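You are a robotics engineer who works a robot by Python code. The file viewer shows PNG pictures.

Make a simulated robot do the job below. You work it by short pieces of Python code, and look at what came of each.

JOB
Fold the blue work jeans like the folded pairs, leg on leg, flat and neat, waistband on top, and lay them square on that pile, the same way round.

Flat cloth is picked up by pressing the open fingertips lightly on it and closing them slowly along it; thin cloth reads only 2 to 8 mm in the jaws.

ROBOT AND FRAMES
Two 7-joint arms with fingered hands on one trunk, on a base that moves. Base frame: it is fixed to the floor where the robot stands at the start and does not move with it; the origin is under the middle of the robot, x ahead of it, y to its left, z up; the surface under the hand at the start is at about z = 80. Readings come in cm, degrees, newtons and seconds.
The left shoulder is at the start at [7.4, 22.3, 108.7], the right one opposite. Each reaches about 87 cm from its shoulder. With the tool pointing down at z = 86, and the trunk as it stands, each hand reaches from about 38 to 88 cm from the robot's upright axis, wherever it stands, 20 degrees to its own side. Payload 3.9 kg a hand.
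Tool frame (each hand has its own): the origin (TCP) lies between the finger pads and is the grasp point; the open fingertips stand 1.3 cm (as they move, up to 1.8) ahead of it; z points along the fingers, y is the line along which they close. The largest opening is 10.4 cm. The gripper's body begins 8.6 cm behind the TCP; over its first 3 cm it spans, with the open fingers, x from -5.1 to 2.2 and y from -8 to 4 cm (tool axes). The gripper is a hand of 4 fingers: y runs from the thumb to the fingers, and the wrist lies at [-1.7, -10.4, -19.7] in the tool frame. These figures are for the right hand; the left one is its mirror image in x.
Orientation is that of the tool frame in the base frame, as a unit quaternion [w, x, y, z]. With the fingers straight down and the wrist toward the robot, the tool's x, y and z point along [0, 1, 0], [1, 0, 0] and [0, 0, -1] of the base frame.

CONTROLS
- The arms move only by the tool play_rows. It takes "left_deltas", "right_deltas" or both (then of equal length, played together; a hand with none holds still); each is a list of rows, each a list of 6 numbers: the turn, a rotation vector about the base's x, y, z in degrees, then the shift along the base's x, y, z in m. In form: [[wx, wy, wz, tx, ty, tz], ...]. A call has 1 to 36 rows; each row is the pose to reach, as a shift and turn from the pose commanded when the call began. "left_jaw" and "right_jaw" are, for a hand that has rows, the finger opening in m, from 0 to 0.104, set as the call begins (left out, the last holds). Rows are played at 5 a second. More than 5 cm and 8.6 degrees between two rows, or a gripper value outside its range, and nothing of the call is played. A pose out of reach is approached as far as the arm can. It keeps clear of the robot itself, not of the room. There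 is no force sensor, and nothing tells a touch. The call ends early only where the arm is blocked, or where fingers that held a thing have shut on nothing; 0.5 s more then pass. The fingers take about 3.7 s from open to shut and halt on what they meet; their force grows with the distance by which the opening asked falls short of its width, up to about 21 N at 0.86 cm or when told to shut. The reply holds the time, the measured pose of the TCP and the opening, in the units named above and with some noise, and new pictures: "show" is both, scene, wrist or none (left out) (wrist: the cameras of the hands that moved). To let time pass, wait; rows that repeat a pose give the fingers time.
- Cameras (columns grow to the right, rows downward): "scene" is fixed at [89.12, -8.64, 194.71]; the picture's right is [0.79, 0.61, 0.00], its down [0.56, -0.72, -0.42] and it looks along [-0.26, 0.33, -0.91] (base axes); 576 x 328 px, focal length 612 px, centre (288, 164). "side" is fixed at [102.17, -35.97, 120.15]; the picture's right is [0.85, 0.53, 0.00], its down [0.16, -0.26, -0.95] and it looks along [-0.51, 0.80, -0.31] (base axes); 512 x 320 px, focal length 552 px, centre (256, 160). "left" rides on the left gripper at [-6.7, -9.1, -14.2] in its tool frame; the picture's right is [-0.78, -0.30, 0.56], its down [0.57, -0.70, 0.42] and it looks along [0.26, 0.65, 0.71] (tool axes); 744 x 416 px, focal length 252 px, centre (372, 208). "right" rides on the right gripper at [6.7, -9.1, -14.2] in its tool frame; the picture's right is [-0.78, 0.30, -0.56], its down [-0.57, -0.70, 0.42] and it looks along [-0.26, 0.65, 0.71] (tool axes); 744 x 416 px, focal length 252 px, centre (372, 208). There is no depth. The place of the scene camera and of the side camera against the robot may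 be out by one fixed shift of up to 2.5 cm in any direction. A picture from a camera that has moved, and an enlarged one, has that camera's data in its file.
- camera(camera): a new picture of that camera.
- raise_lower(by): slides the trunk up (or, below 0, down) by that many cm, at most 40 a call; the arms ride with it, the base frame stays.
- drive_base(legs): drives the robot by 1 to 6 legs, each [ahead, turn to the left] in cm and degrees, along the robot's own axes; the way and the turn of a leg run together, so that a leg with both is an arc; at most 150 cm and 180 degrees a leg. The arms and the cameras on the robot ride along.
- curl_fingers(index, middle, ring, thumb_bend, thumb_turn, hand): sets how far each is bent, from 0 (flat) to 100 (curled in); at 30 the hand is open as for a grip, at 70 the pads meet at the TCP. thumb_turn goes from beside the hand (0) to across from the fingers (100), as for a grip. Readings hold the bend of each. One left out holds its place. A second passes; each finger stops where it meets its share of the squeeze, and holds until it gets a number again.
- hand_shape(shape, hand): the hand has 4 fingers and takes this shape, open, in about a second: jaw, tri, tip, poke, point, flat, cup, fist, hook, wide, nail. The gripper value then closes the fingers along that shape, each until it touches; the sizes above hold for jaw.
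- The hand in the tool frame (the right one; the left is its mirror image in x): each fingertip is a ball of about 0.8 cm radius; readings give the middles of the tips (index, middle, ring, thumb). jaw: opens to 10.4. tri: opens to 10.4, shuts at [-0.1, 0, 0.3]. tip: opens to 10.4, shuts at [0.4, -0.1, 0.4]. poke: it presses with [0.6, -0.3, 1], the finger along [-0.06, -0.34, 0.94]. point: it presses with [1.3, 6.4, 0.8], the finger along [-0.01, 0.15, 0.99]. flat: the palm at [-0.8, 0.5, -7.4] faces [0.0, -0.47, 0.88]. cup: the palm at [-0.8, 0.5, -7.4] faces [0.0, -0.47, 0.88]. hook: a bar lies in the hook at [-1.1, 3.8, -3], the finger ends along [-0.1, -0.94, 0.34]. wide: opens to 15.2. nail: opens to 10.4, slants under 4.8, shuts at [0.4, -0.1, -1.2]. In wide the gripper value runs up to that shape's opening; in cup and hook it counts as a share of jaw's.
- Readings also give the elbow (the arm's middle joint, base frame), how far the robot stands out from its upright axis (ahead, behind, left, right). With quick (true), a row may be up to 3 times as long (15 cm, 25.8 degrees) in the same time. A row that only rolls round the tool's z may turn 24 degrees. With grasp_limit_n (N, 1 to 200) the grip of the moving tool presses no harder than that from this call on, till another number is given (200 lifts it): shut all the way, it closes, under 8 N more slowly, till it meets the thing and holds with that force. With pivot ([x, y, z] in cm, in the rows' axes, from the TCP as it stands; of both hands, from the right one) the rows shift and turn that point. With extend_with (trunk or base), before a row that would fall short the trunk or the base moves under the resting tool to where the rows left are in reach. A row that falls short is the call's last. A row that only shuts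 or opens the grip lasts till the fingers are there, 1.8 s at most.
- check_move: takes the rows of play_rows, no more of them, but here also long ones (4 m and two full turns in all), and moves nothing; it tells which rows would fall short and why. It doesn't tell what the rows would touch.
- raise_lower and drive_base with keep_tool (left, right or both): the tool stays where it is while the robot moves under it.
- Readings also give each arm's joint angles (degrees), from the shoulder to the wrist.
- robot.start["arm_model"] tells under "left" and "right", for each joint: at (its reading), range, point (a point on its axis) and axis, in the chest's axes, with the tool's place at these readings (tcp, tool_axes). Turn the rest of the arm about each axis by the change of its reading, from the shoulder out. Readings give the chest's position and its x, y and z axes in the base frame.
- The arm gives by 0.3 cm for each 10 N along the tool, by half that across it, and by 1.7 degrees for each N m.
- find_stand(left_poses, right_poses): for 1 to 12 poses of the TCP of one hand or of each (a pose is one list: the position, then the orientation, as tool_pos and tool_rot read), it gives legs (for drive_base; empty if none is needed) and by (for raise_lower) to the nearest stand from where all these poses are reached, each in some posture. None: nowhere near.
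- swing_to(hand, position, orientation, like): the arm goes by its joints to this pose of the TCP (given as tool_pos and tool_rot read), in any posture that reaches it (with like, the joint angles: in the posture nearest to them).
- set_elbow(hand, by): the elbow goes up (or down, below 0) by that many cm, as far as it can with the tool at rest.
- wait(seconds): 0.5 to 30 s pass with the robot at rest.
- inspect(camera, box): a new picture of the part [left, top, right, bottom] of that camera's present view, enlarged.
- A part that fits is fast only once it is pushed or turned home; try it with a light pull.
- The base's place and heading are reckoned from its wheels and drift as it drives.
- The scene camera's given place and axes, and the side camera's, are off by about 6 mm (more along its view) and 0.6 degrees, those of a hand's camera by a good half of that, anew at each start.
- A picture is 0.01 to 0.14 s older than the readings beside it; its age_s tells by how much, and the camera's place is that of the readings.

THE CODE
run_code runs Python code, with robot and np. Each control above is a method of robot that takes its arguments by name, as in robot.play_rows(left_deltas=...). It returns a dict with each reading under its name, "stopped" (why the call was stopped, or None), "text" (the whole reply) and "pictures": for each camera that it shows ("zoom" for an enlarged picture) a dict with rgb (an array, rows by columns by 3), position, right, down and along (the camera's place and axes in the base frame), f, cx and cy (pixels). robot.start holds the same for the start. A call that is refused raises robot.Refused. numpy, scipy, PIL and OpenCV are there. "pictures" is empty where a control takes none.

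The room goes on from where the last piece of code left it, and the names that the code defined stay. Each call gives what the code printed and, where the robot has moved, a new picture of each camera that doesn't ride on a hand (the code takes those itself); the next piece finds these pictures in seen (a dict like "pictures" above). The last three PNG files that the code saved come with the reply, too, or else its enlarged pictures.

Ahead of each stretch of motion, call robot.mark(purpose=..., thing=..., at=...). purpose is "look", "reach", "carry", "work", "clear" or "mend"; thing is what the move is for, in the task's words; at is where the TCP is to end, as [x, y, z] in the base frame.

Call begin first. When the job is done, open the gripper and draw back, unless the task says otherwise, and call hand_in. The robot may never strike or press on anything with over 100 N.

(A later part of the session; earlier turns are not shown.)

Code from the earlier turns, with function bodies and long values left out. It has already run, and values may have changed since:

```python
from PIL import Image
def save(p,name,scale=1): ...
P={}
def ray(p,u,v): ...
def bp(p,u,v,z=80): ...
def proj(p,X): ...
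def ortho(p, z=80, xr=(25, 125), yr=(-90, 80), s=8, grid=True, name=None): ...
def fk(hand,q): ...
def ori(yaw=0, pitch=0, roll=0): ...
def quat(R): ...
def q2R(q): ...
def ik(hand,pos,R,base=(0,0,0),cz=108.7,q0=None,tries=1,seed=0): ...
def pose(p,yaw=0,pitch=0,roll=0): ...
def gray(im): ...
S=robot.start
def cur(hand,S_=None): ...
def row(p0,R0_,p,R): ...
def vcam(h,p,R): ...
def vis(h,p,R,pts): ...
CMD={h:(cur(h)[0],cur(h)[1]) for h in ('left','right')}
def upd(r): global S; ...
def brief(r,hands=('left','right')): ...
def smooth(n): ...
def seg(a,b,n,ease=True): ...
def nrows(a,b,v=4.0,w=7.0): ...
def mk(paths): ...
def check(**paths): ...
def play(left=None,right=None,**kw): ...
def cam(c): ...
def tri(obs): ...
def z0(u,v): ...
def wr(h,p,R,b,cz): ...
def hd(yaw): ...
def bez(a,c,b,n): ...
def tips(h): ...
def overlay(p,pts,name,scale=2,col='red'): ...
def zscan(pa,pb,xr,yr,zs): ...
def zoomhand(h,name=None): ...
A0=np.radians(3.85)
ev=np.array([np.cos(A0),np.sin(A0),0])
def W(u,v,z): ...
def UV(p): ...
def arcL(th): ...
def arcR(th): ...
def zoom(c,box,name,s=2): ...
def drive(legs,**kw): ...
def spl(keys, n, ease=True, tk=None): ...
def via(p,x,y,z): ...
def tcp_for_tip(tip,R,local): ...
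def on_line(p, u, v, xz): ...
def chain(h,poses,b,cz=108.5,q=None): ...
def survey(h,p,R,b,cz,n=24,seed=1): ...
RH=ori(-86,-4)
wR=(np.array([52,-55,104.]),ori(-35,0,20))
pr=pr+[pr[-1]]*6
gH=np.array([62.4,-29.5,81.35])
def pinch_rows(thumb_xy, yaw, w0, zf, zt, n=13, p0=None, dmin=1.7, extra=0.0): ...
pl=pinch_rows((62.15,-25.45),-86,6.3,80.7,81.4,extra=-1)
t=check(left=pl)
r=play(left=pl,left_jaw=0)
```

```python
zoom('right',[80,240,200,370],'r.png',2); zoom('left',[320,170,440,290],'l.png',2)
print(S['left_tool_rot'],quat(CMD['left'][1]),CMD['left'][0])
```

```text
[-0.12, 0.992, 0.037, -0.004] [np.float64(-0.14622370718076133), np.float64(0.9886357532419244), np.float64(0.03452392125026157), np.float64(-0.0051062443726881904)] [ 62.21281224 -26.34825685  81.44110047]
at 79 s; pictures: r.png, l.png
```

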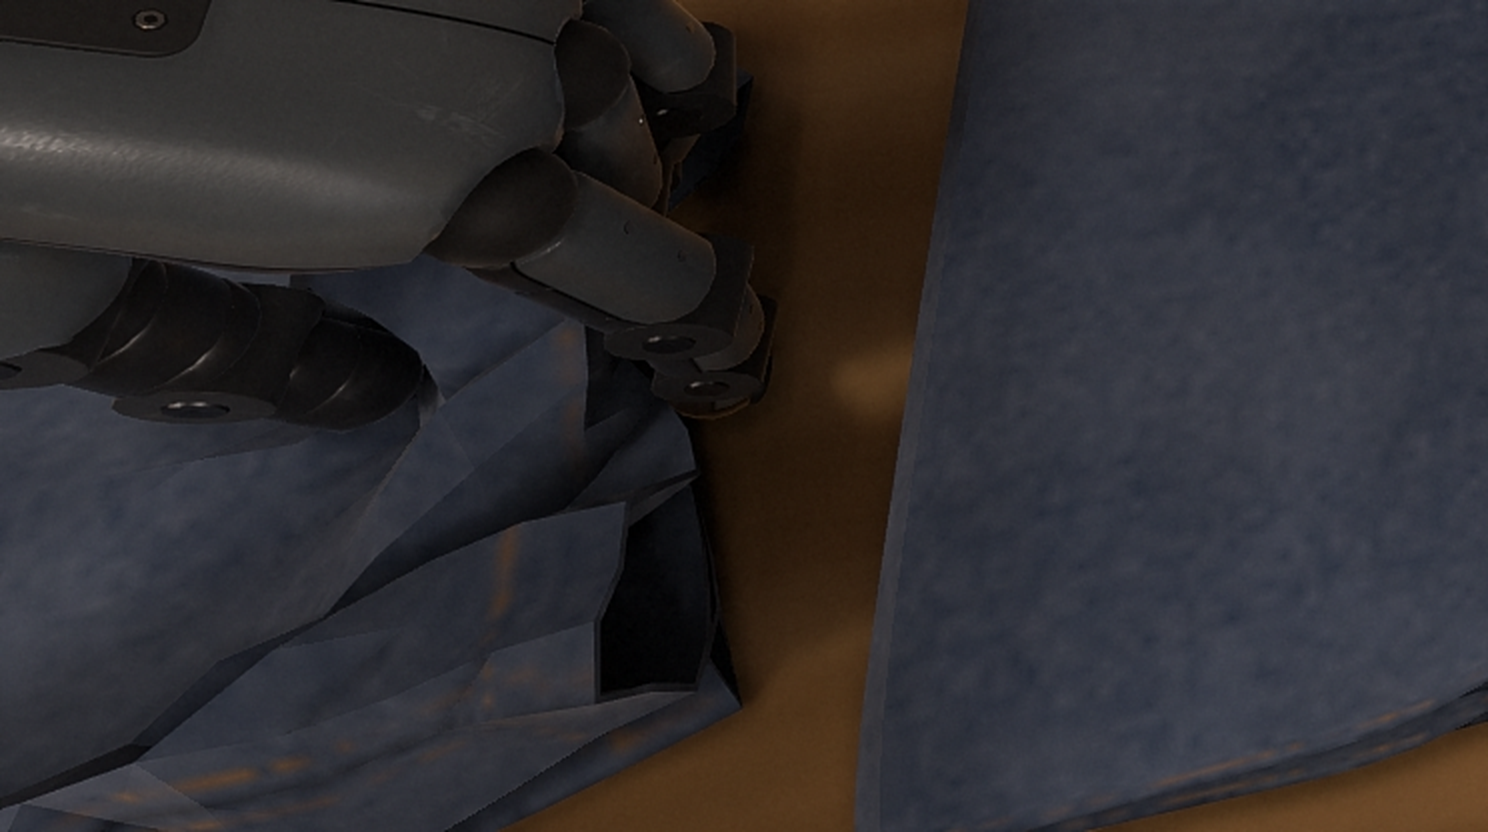

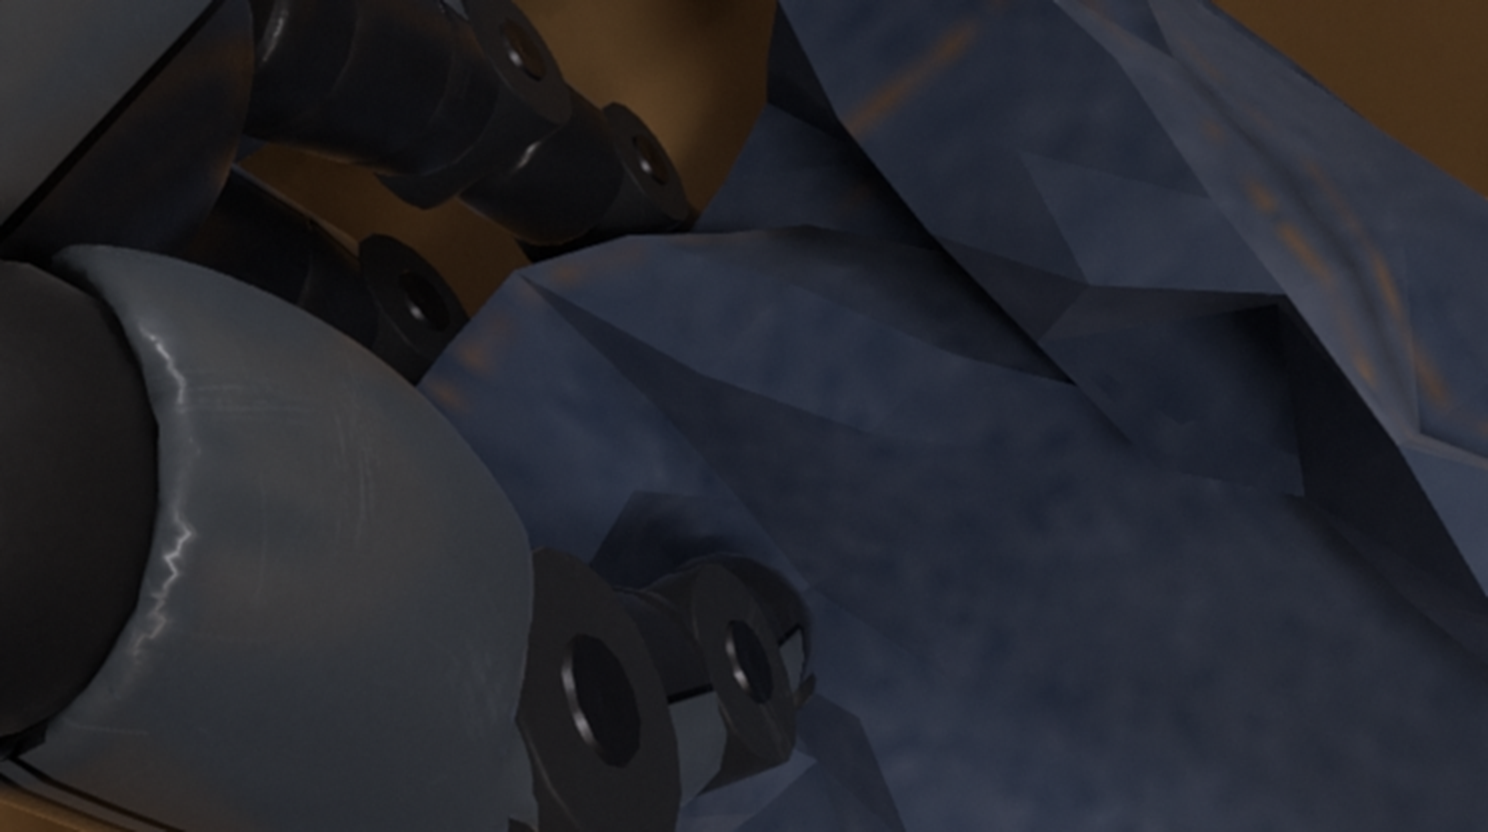

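```python
Rh=ori(-86,-13)
tg=(np.array([62.35,-26.75,82.55]),Rh)
pl=seg(CMD['left'],tg,4,ease=False)+[tg]*3
r=play(left=pl); print(np.round(tips('left'),2),r['left_fingertips'])
zoom('right',[60,230,200,370],'r.png',2); zoomhand('left')
```

```text
t 81.1 stopped None base [18.24, 4.68, -2.3] chest [18.02, 4.62, 108.8]
  left [62.5, -26.68, 82.71] w 0.28 bend [55.0, 68.0, 67.0, 70.0, 100.0] q [96.8, -1.5, -84.6, 67.1, 94.3, -54.2, 2.9] elb [53.6, 12.39, 110.7]
[[ 61.79 -29.33  81.67]
 [ 63.62 -27.11  81.92]
 [ 65.54 -27.63  82.47]
 [ 62.12 -27.1   82.51]] [[-0.9, 2.76, 0.43], [1.08, 0.67, 0.66], [2.96, 1.19, -0.01], [-0.41, 0.43, 0.1]]
at 81 s; pictures: scene, side, r.png, l.png
```

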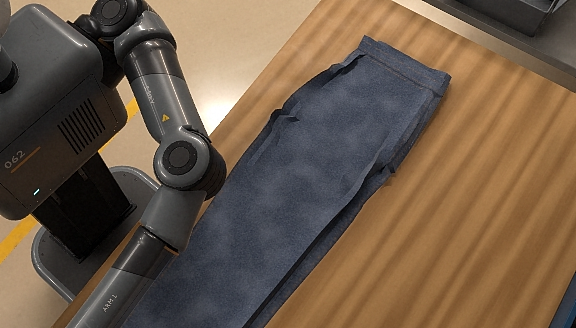

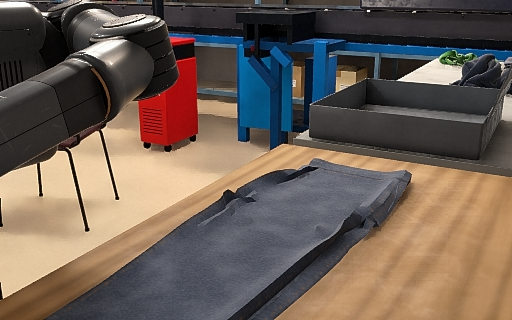

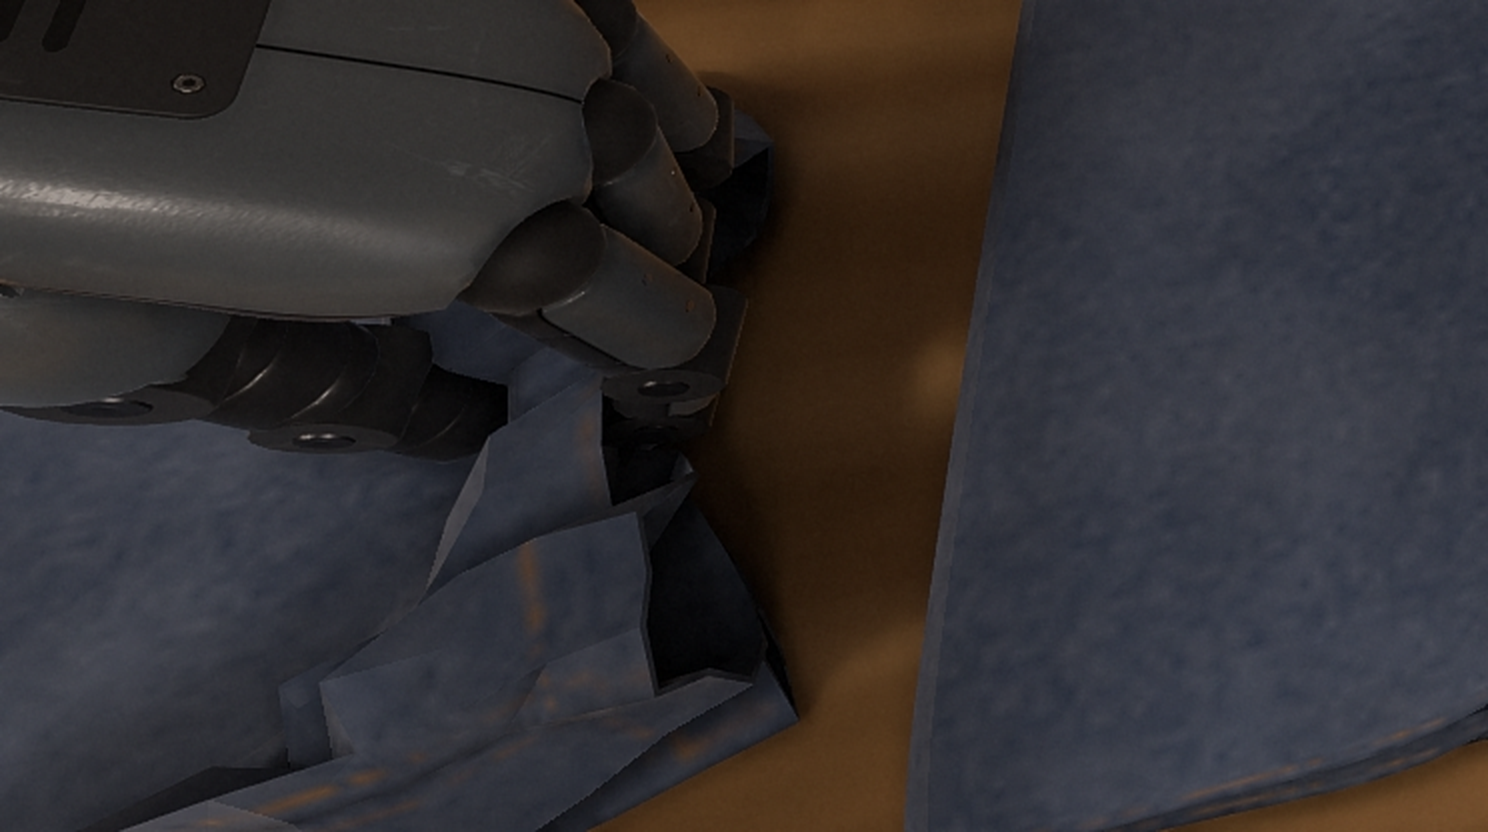

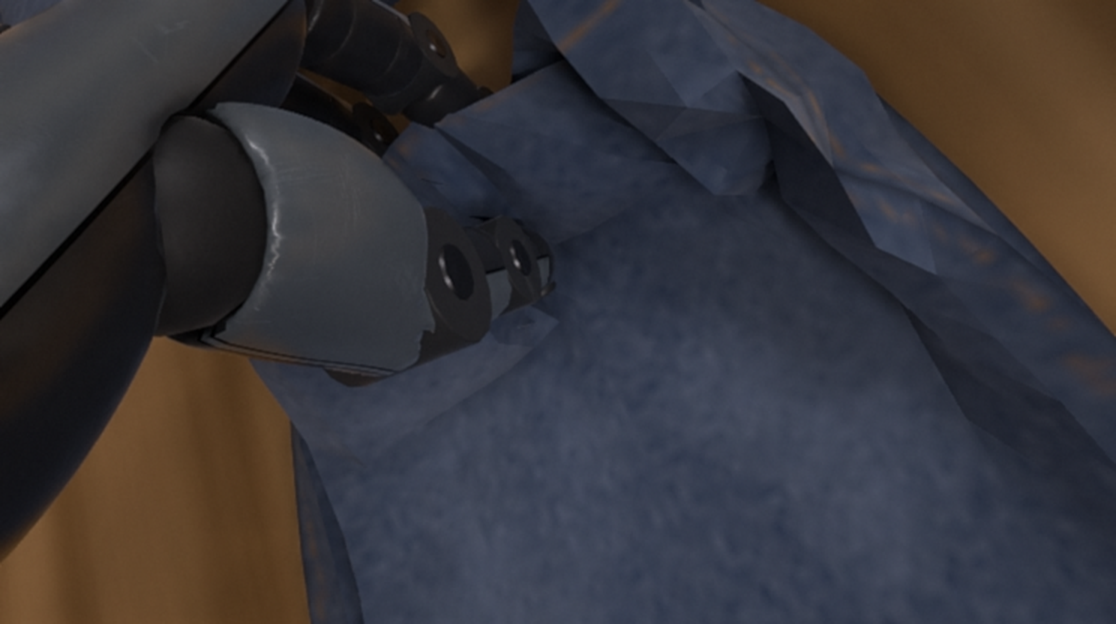

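```python
robot.mark(purpose='work',thing='fold the hem third of the jeans over',at=[59,25,85])
tg=(np.array([62.2,-24.5,89.5]),ori(-86,-10))
pl=spl([CMD['left'],(CMD['left'][0]+[0,0.1,1.2],Rh),tg],9,ease=False,tk=[0,.4,1])
r=play(left=pl,left_jaw=0); print(np.round(tips('left'),2),r['left_fingertips'])
zoom('right',[0,200,240,390],'r.png',2); zoomhand('left')
```

```text
t 83.4 stopped None base [18.24, 4.68, -2.3] chest [18.07, 4.59, 108.57]
  left [62.24, -24.46, 89.53] w 0.03 bend [55.0, 66.0, 68.0, 70.0, 100.0] q [100.7, 9.3, -80.5, 79.8, 96.5, -55.7, 6.7] elb [55.19, 16.59, 114.39]
[[ 61.54 -27.16  88.62]
 [ 63.43 -25.06  88.67]
 [ 65.28 -25.22  89.4 ]
 [ 61.8  -25.05  89.33]] [[-0.9, 2.76, 0.43], [1.14, 0.83, 0.72], [2.98, 0.99, -0.05], [-0.48, 0.58, 0.1]]
at 84 s; pictures: scene, side, r.png, l.png
```

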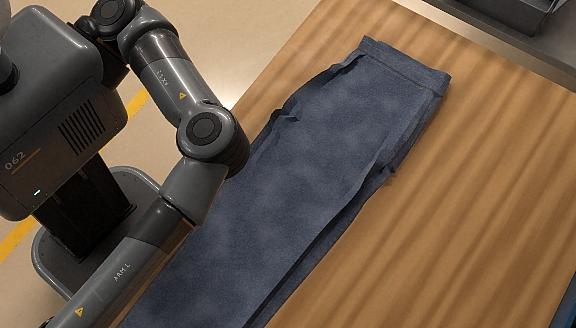

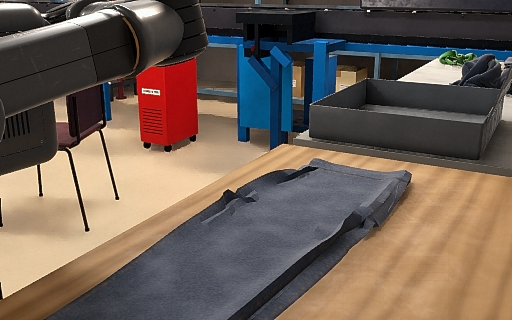

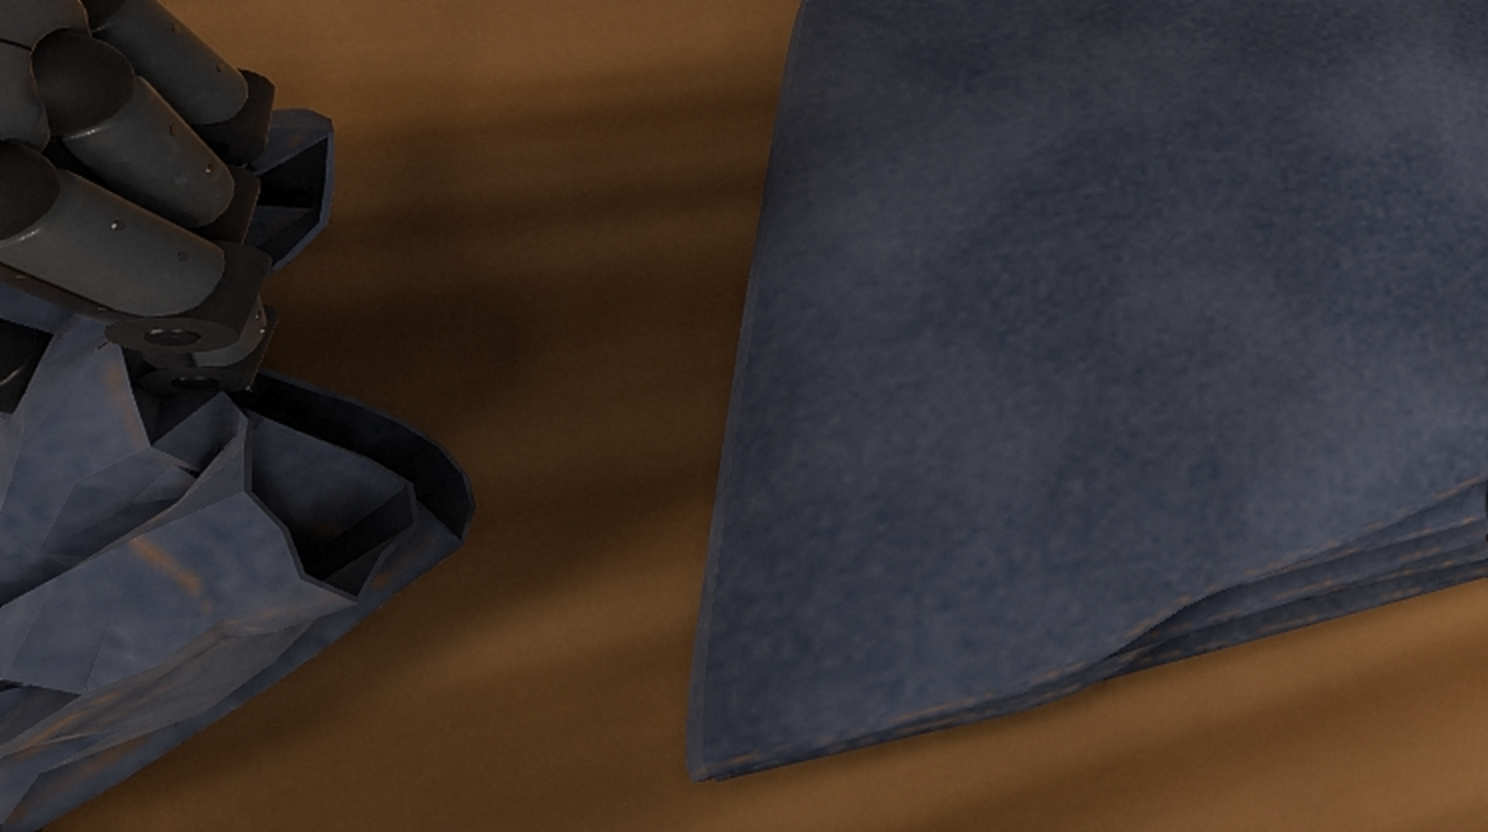

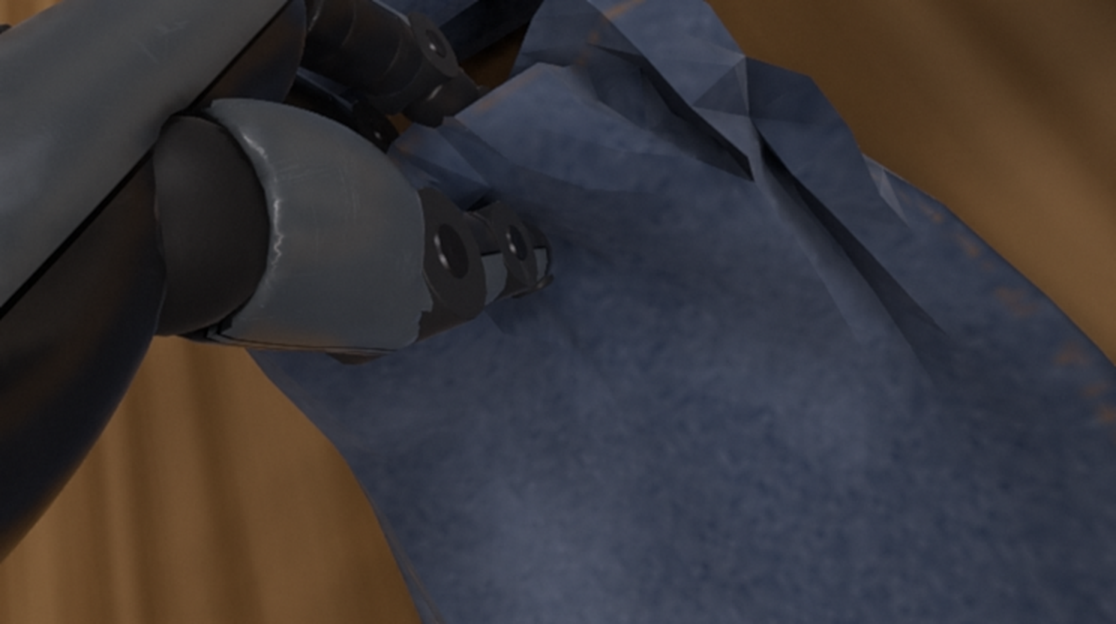

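```python
def WY(y,v,z):  # point at base y on the line v=const of the table frame
    u=(45+v*ev[1]-y)/np.cos(A0); return W(u,v,z)
print(UV(CMD['left'][0]))
k2=[CMD['left']]+[(WY(y,-17.9,81.3+h),ori(-86,p)) for y,h,p in [(-19,16,-6),(-11,21,-3),(-2,22.5,0),(7,21,3),(13,17.5,6)]]
k3=[(WY(y,-17.9,81.3+h),ori(-86,p)) for y,h,p in [(18,12.5,9),(21.5,7.5,12),(23.5,3,15)]]
t=check(left=k2[1:]+k3)
if 'every row' in t:
    r=play(left=spl(k2,16)); print(r['left_fingertips'])
    save(cam('right'),'r.png',1.5); save(cam('left'),'l.png',1.5); zoom('side',[0,60,330,320],'z1.png',2)
```

```text
(68.44341819386902, -18.036310762990283)
every row is in reach
left fingertips at the last pose, as now bent (base frame): [[58.5, 20.6, 84.6], [60.3, 22.6, 83.8], [62.2, 22.7, 84.5], [58.7, 22.8, 84.3]]
t 87.2 stopped None base [18.24, 4.68, -2.3] chest [18.07, 4.58, 108.51]
  left [59.85, 13.0, 98.78] w 0.03 bend [55.0, 66.0, 68.0, 70.0, 100.0] q [72.6, 93.5, -52.5, 136.5, 129.1, -52.8, -27.7] elb [38.0, 52.4, 117.08]
[[-0.9, 2.76, 0.43], [1.11, 0.98, 0.67], [2.98, 0.99, -0.05], [-0.57, 0.74, 0.16]]
at 88 s; pictures: scene, side, r.png, l.png, z1.png
```

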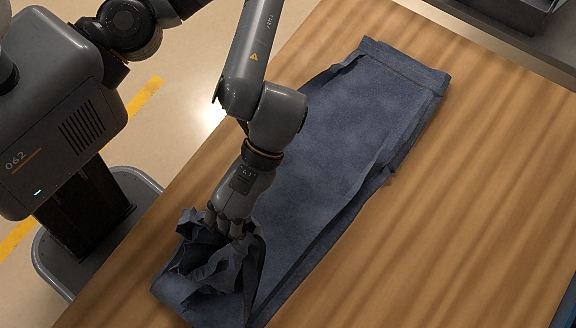

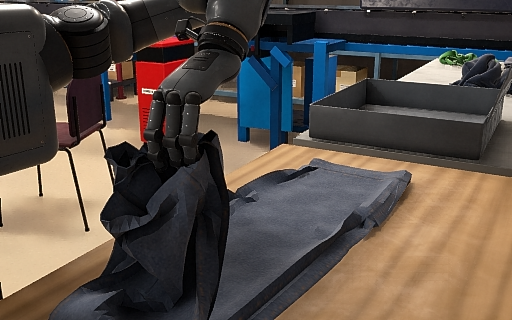

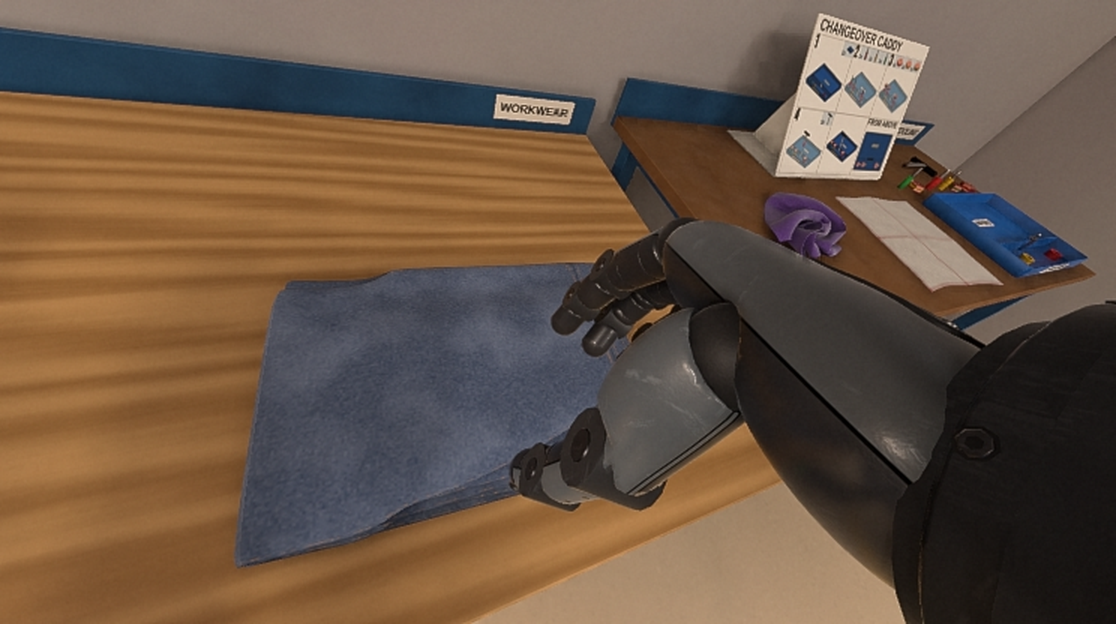

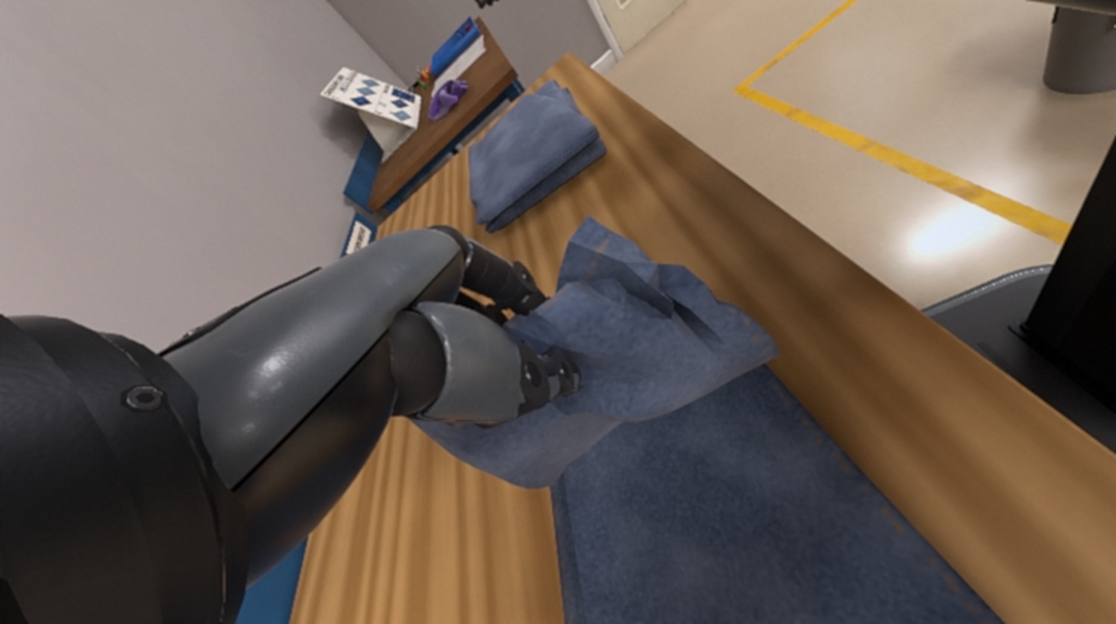

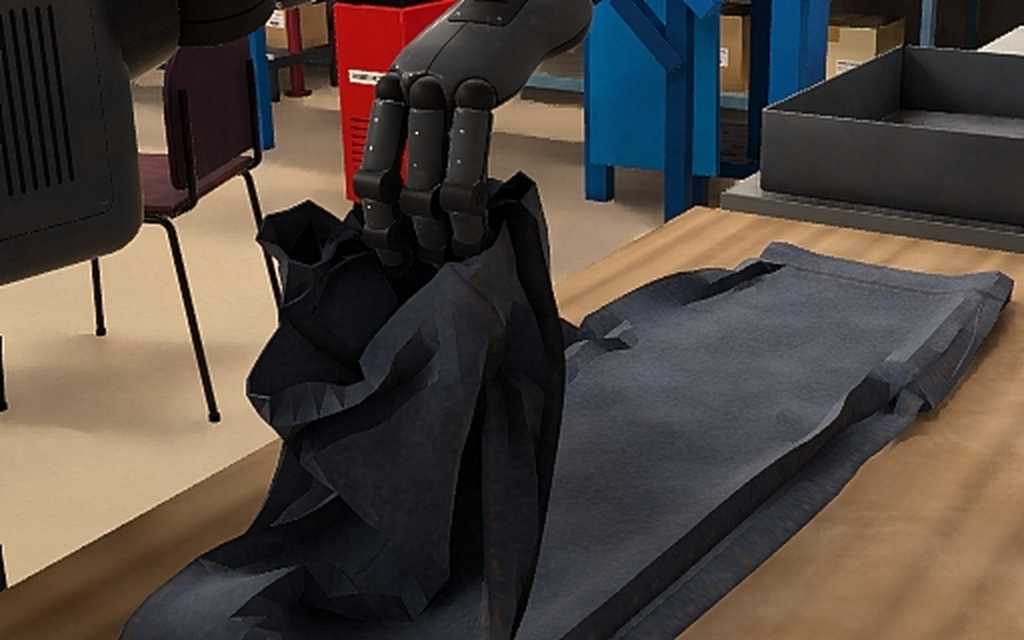

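```python
zoom('side',[40,130,270,320],'z1.png',2.5); z=zoom('scene',[135,195,295,328],'z2.png',2.5)
a=(255*(np.asarray(Image.open('z1.png'))/255.)**0.6).astype(np.uint8); Image.fromarray(a).save('z1.png')
a=(255*(np.asarray(Image.open('z2.png'))/255.)**0.7).astype(np.uint8); Image.fromarray(a).save('z2.png')
```

```text
at 88 s; pictures: z1.png, z2.png
```

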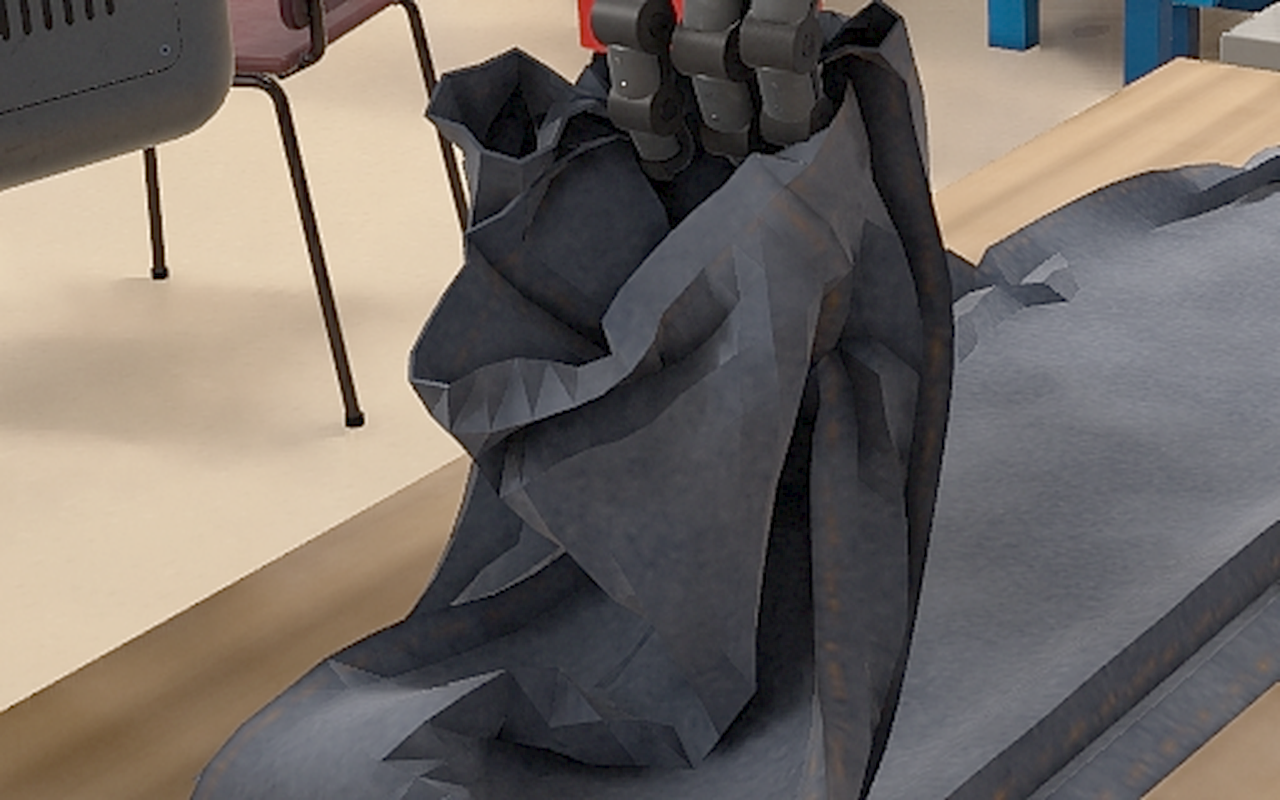

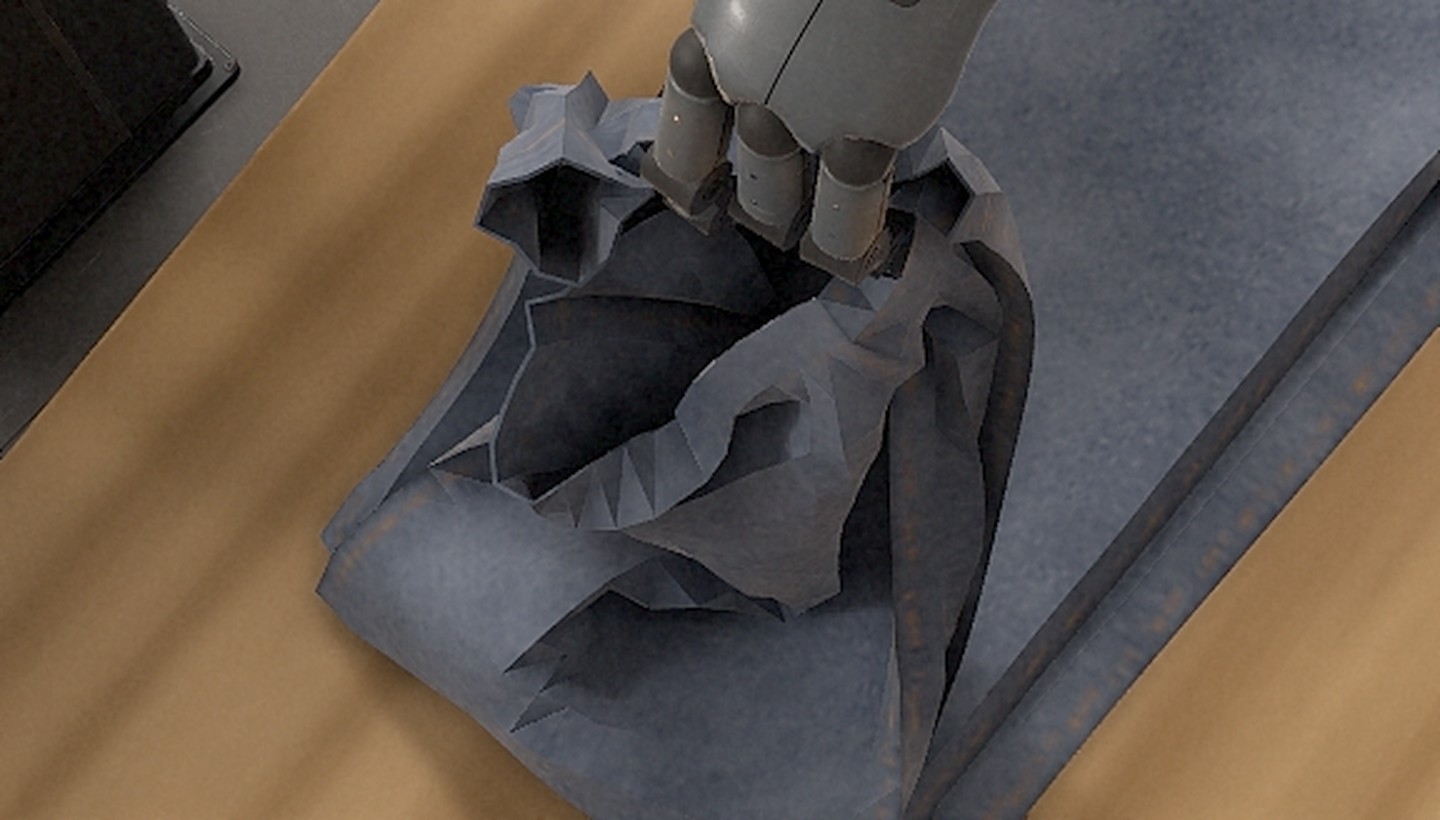

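```python
k3=[CMD['left']]+[(WY(y,-17.9,81.3+h),ori(-86,p)) for y,h,p in [(18,12.5,10),(21.5,7.5,14),(23.3,3.2,18)]]
r=play(left=spl(k3,10)); print(r['left_fingertips'])
ortho(cam('scene'),z=82,xr=(38,85),yr=(-12,80),s=15,name='o1.png'); save(cam('left'),'l.png',1.5); zoom('side',[40,170,320,320],'z1.png',2.5)
```

```text
t 90.3 stopped None base [18.24, 4.68, -2.3] chest [18.07, 4.55, 108.51]
  left [59.17, 23.27, 84.46] w 0.03 bend [55.0, 66.0, 68.0, 70.0, 100.0] q [48.4, 104.2, -60.7, 128.2, 153.0, -43.4, -81.0] elb [32.4, 54.1, 116.1]
[[-0.9, 2.76, 0.43], [1.04, 0.83, 0.86], [2.98, 0.99, -0.05], [-0.56, 0.7, 0.03]]
at 90 s; pictures: scene, side, o1.png, l.png, z1.png
```

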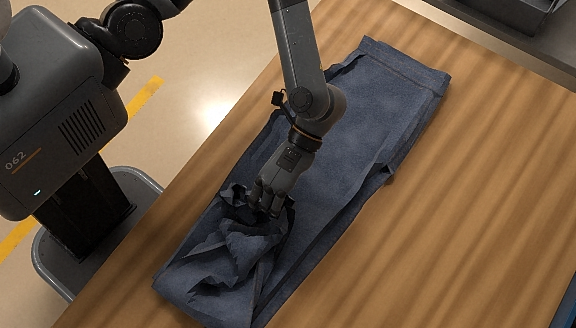

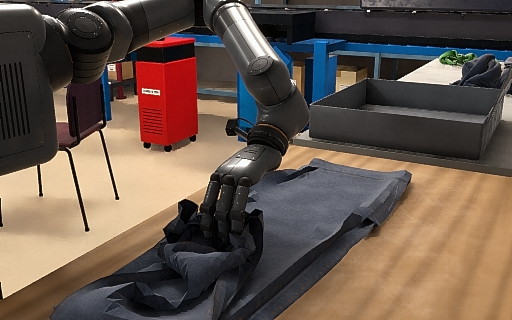

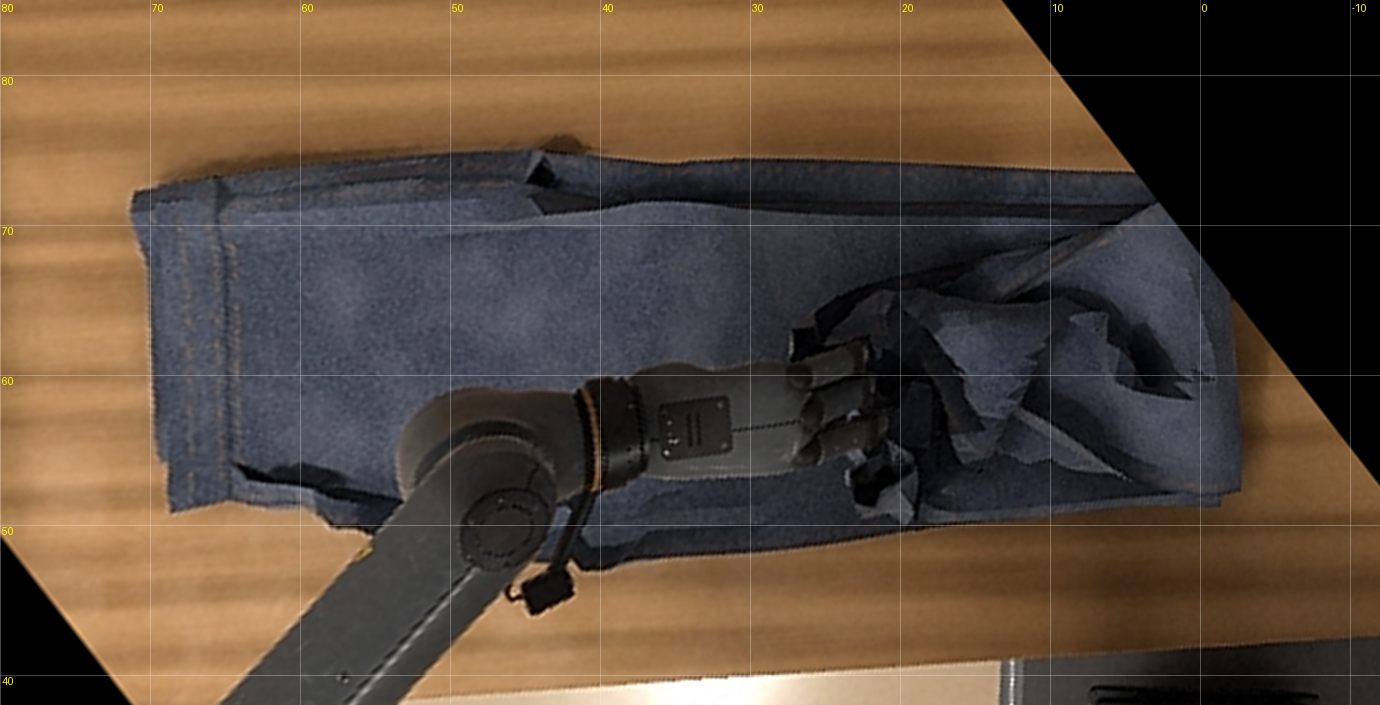

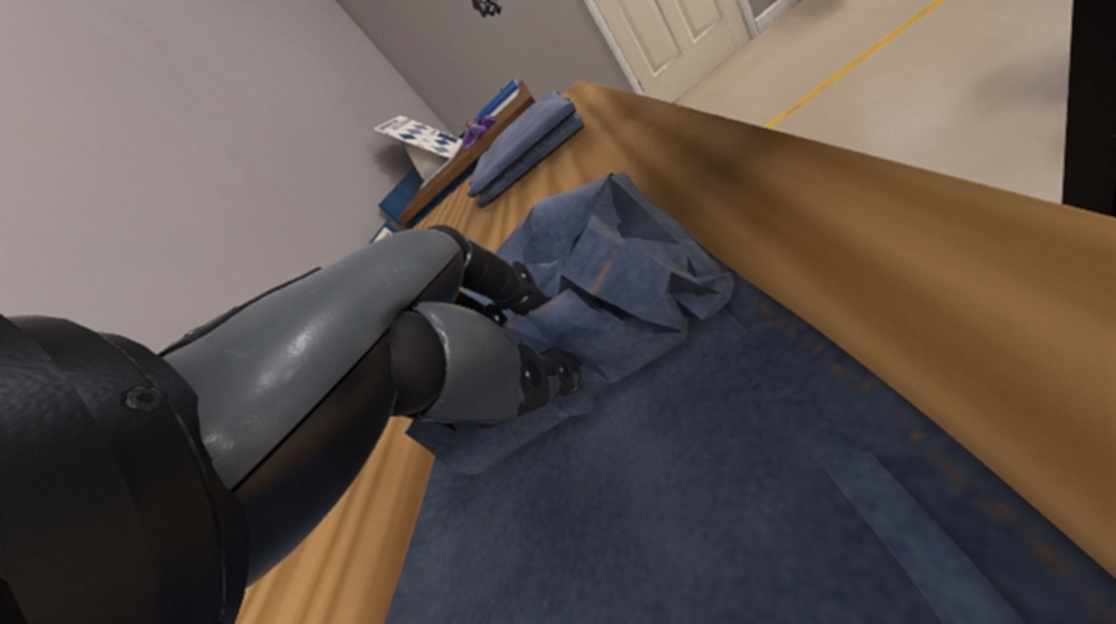

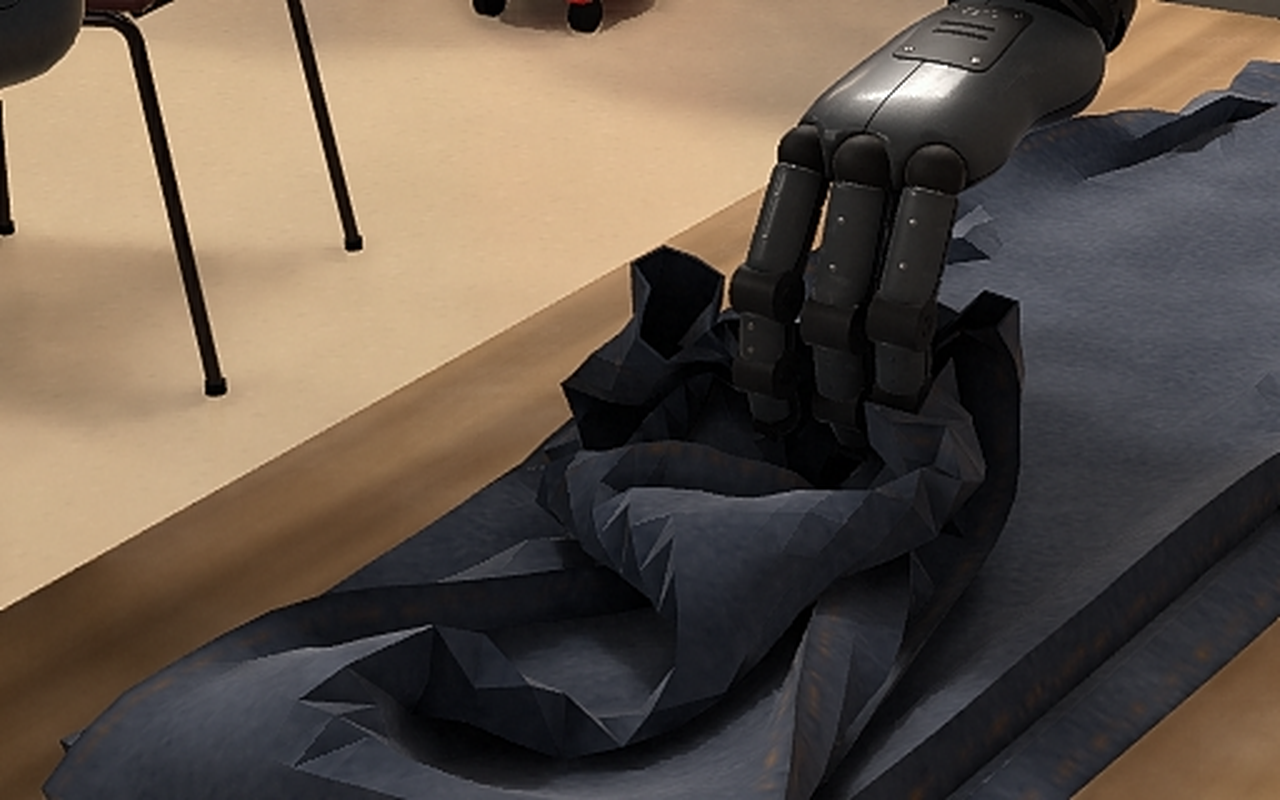

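```python
robot.mark(purpose='clear',thing='hems of the jeans',at=[58,42,97])
a=CMD['left']
def by_tip(y,z,pt,d,v=-17.9,yaw=-86):
    R=ori(yaw,pt); return (WY(y,v,z)-R@np.array([0,d,0.42]),R)
keys=[a,by_tip(22.0,83.6,6,2.0),by_tip(22.2,82.7,-8,3.3),by_tip(26,82.4,-12,3.8),by_tip(30,82.5,-12,3.8),by_tip(33.5,86,-8,3.8),(np.array([58,44,97.]),ori(-70,-5))]
pl=spl(keys,26,ease=False,tk=[0,.16,.32,.47,.62,.76,1])
t=check(left=pl)
if 'every row' in t:
    r=play(left=pl,left_jaw=0.06)
    ortho(cam('scene'),z=82,xr=(42,80),yr=(-8,45),s=26,name='o1.png'); save(cam('left'),'l.png',2); zoom('side',[40,170,320,320],'z1.png',2.5)
```

```text
every row is in reach
left fingertips at the last pose, as now bent (base frame): [[58.2, 41.1, 96.3], [59.4, 43.6, 96.1], [61.2, 44.1, 96.9], [57.8, 43.2, 96.9]]
t 96.2 stopped None base [18.24, 4.68, -2.3] chest [18.07, 4.56, 108.52]
  left [58.06, 43.92, 97.06] w 5.98 bend [47.0, 47.0, 47.0, 47.0, 100.0] q [64.0, 128.7, -62.8, 120.4, 145.0, -68.9, -64.9] elb [21.89, 51.71, 122.38]
at 96 s; pictures: scene, side, o1.png, l.png, z1.png
```

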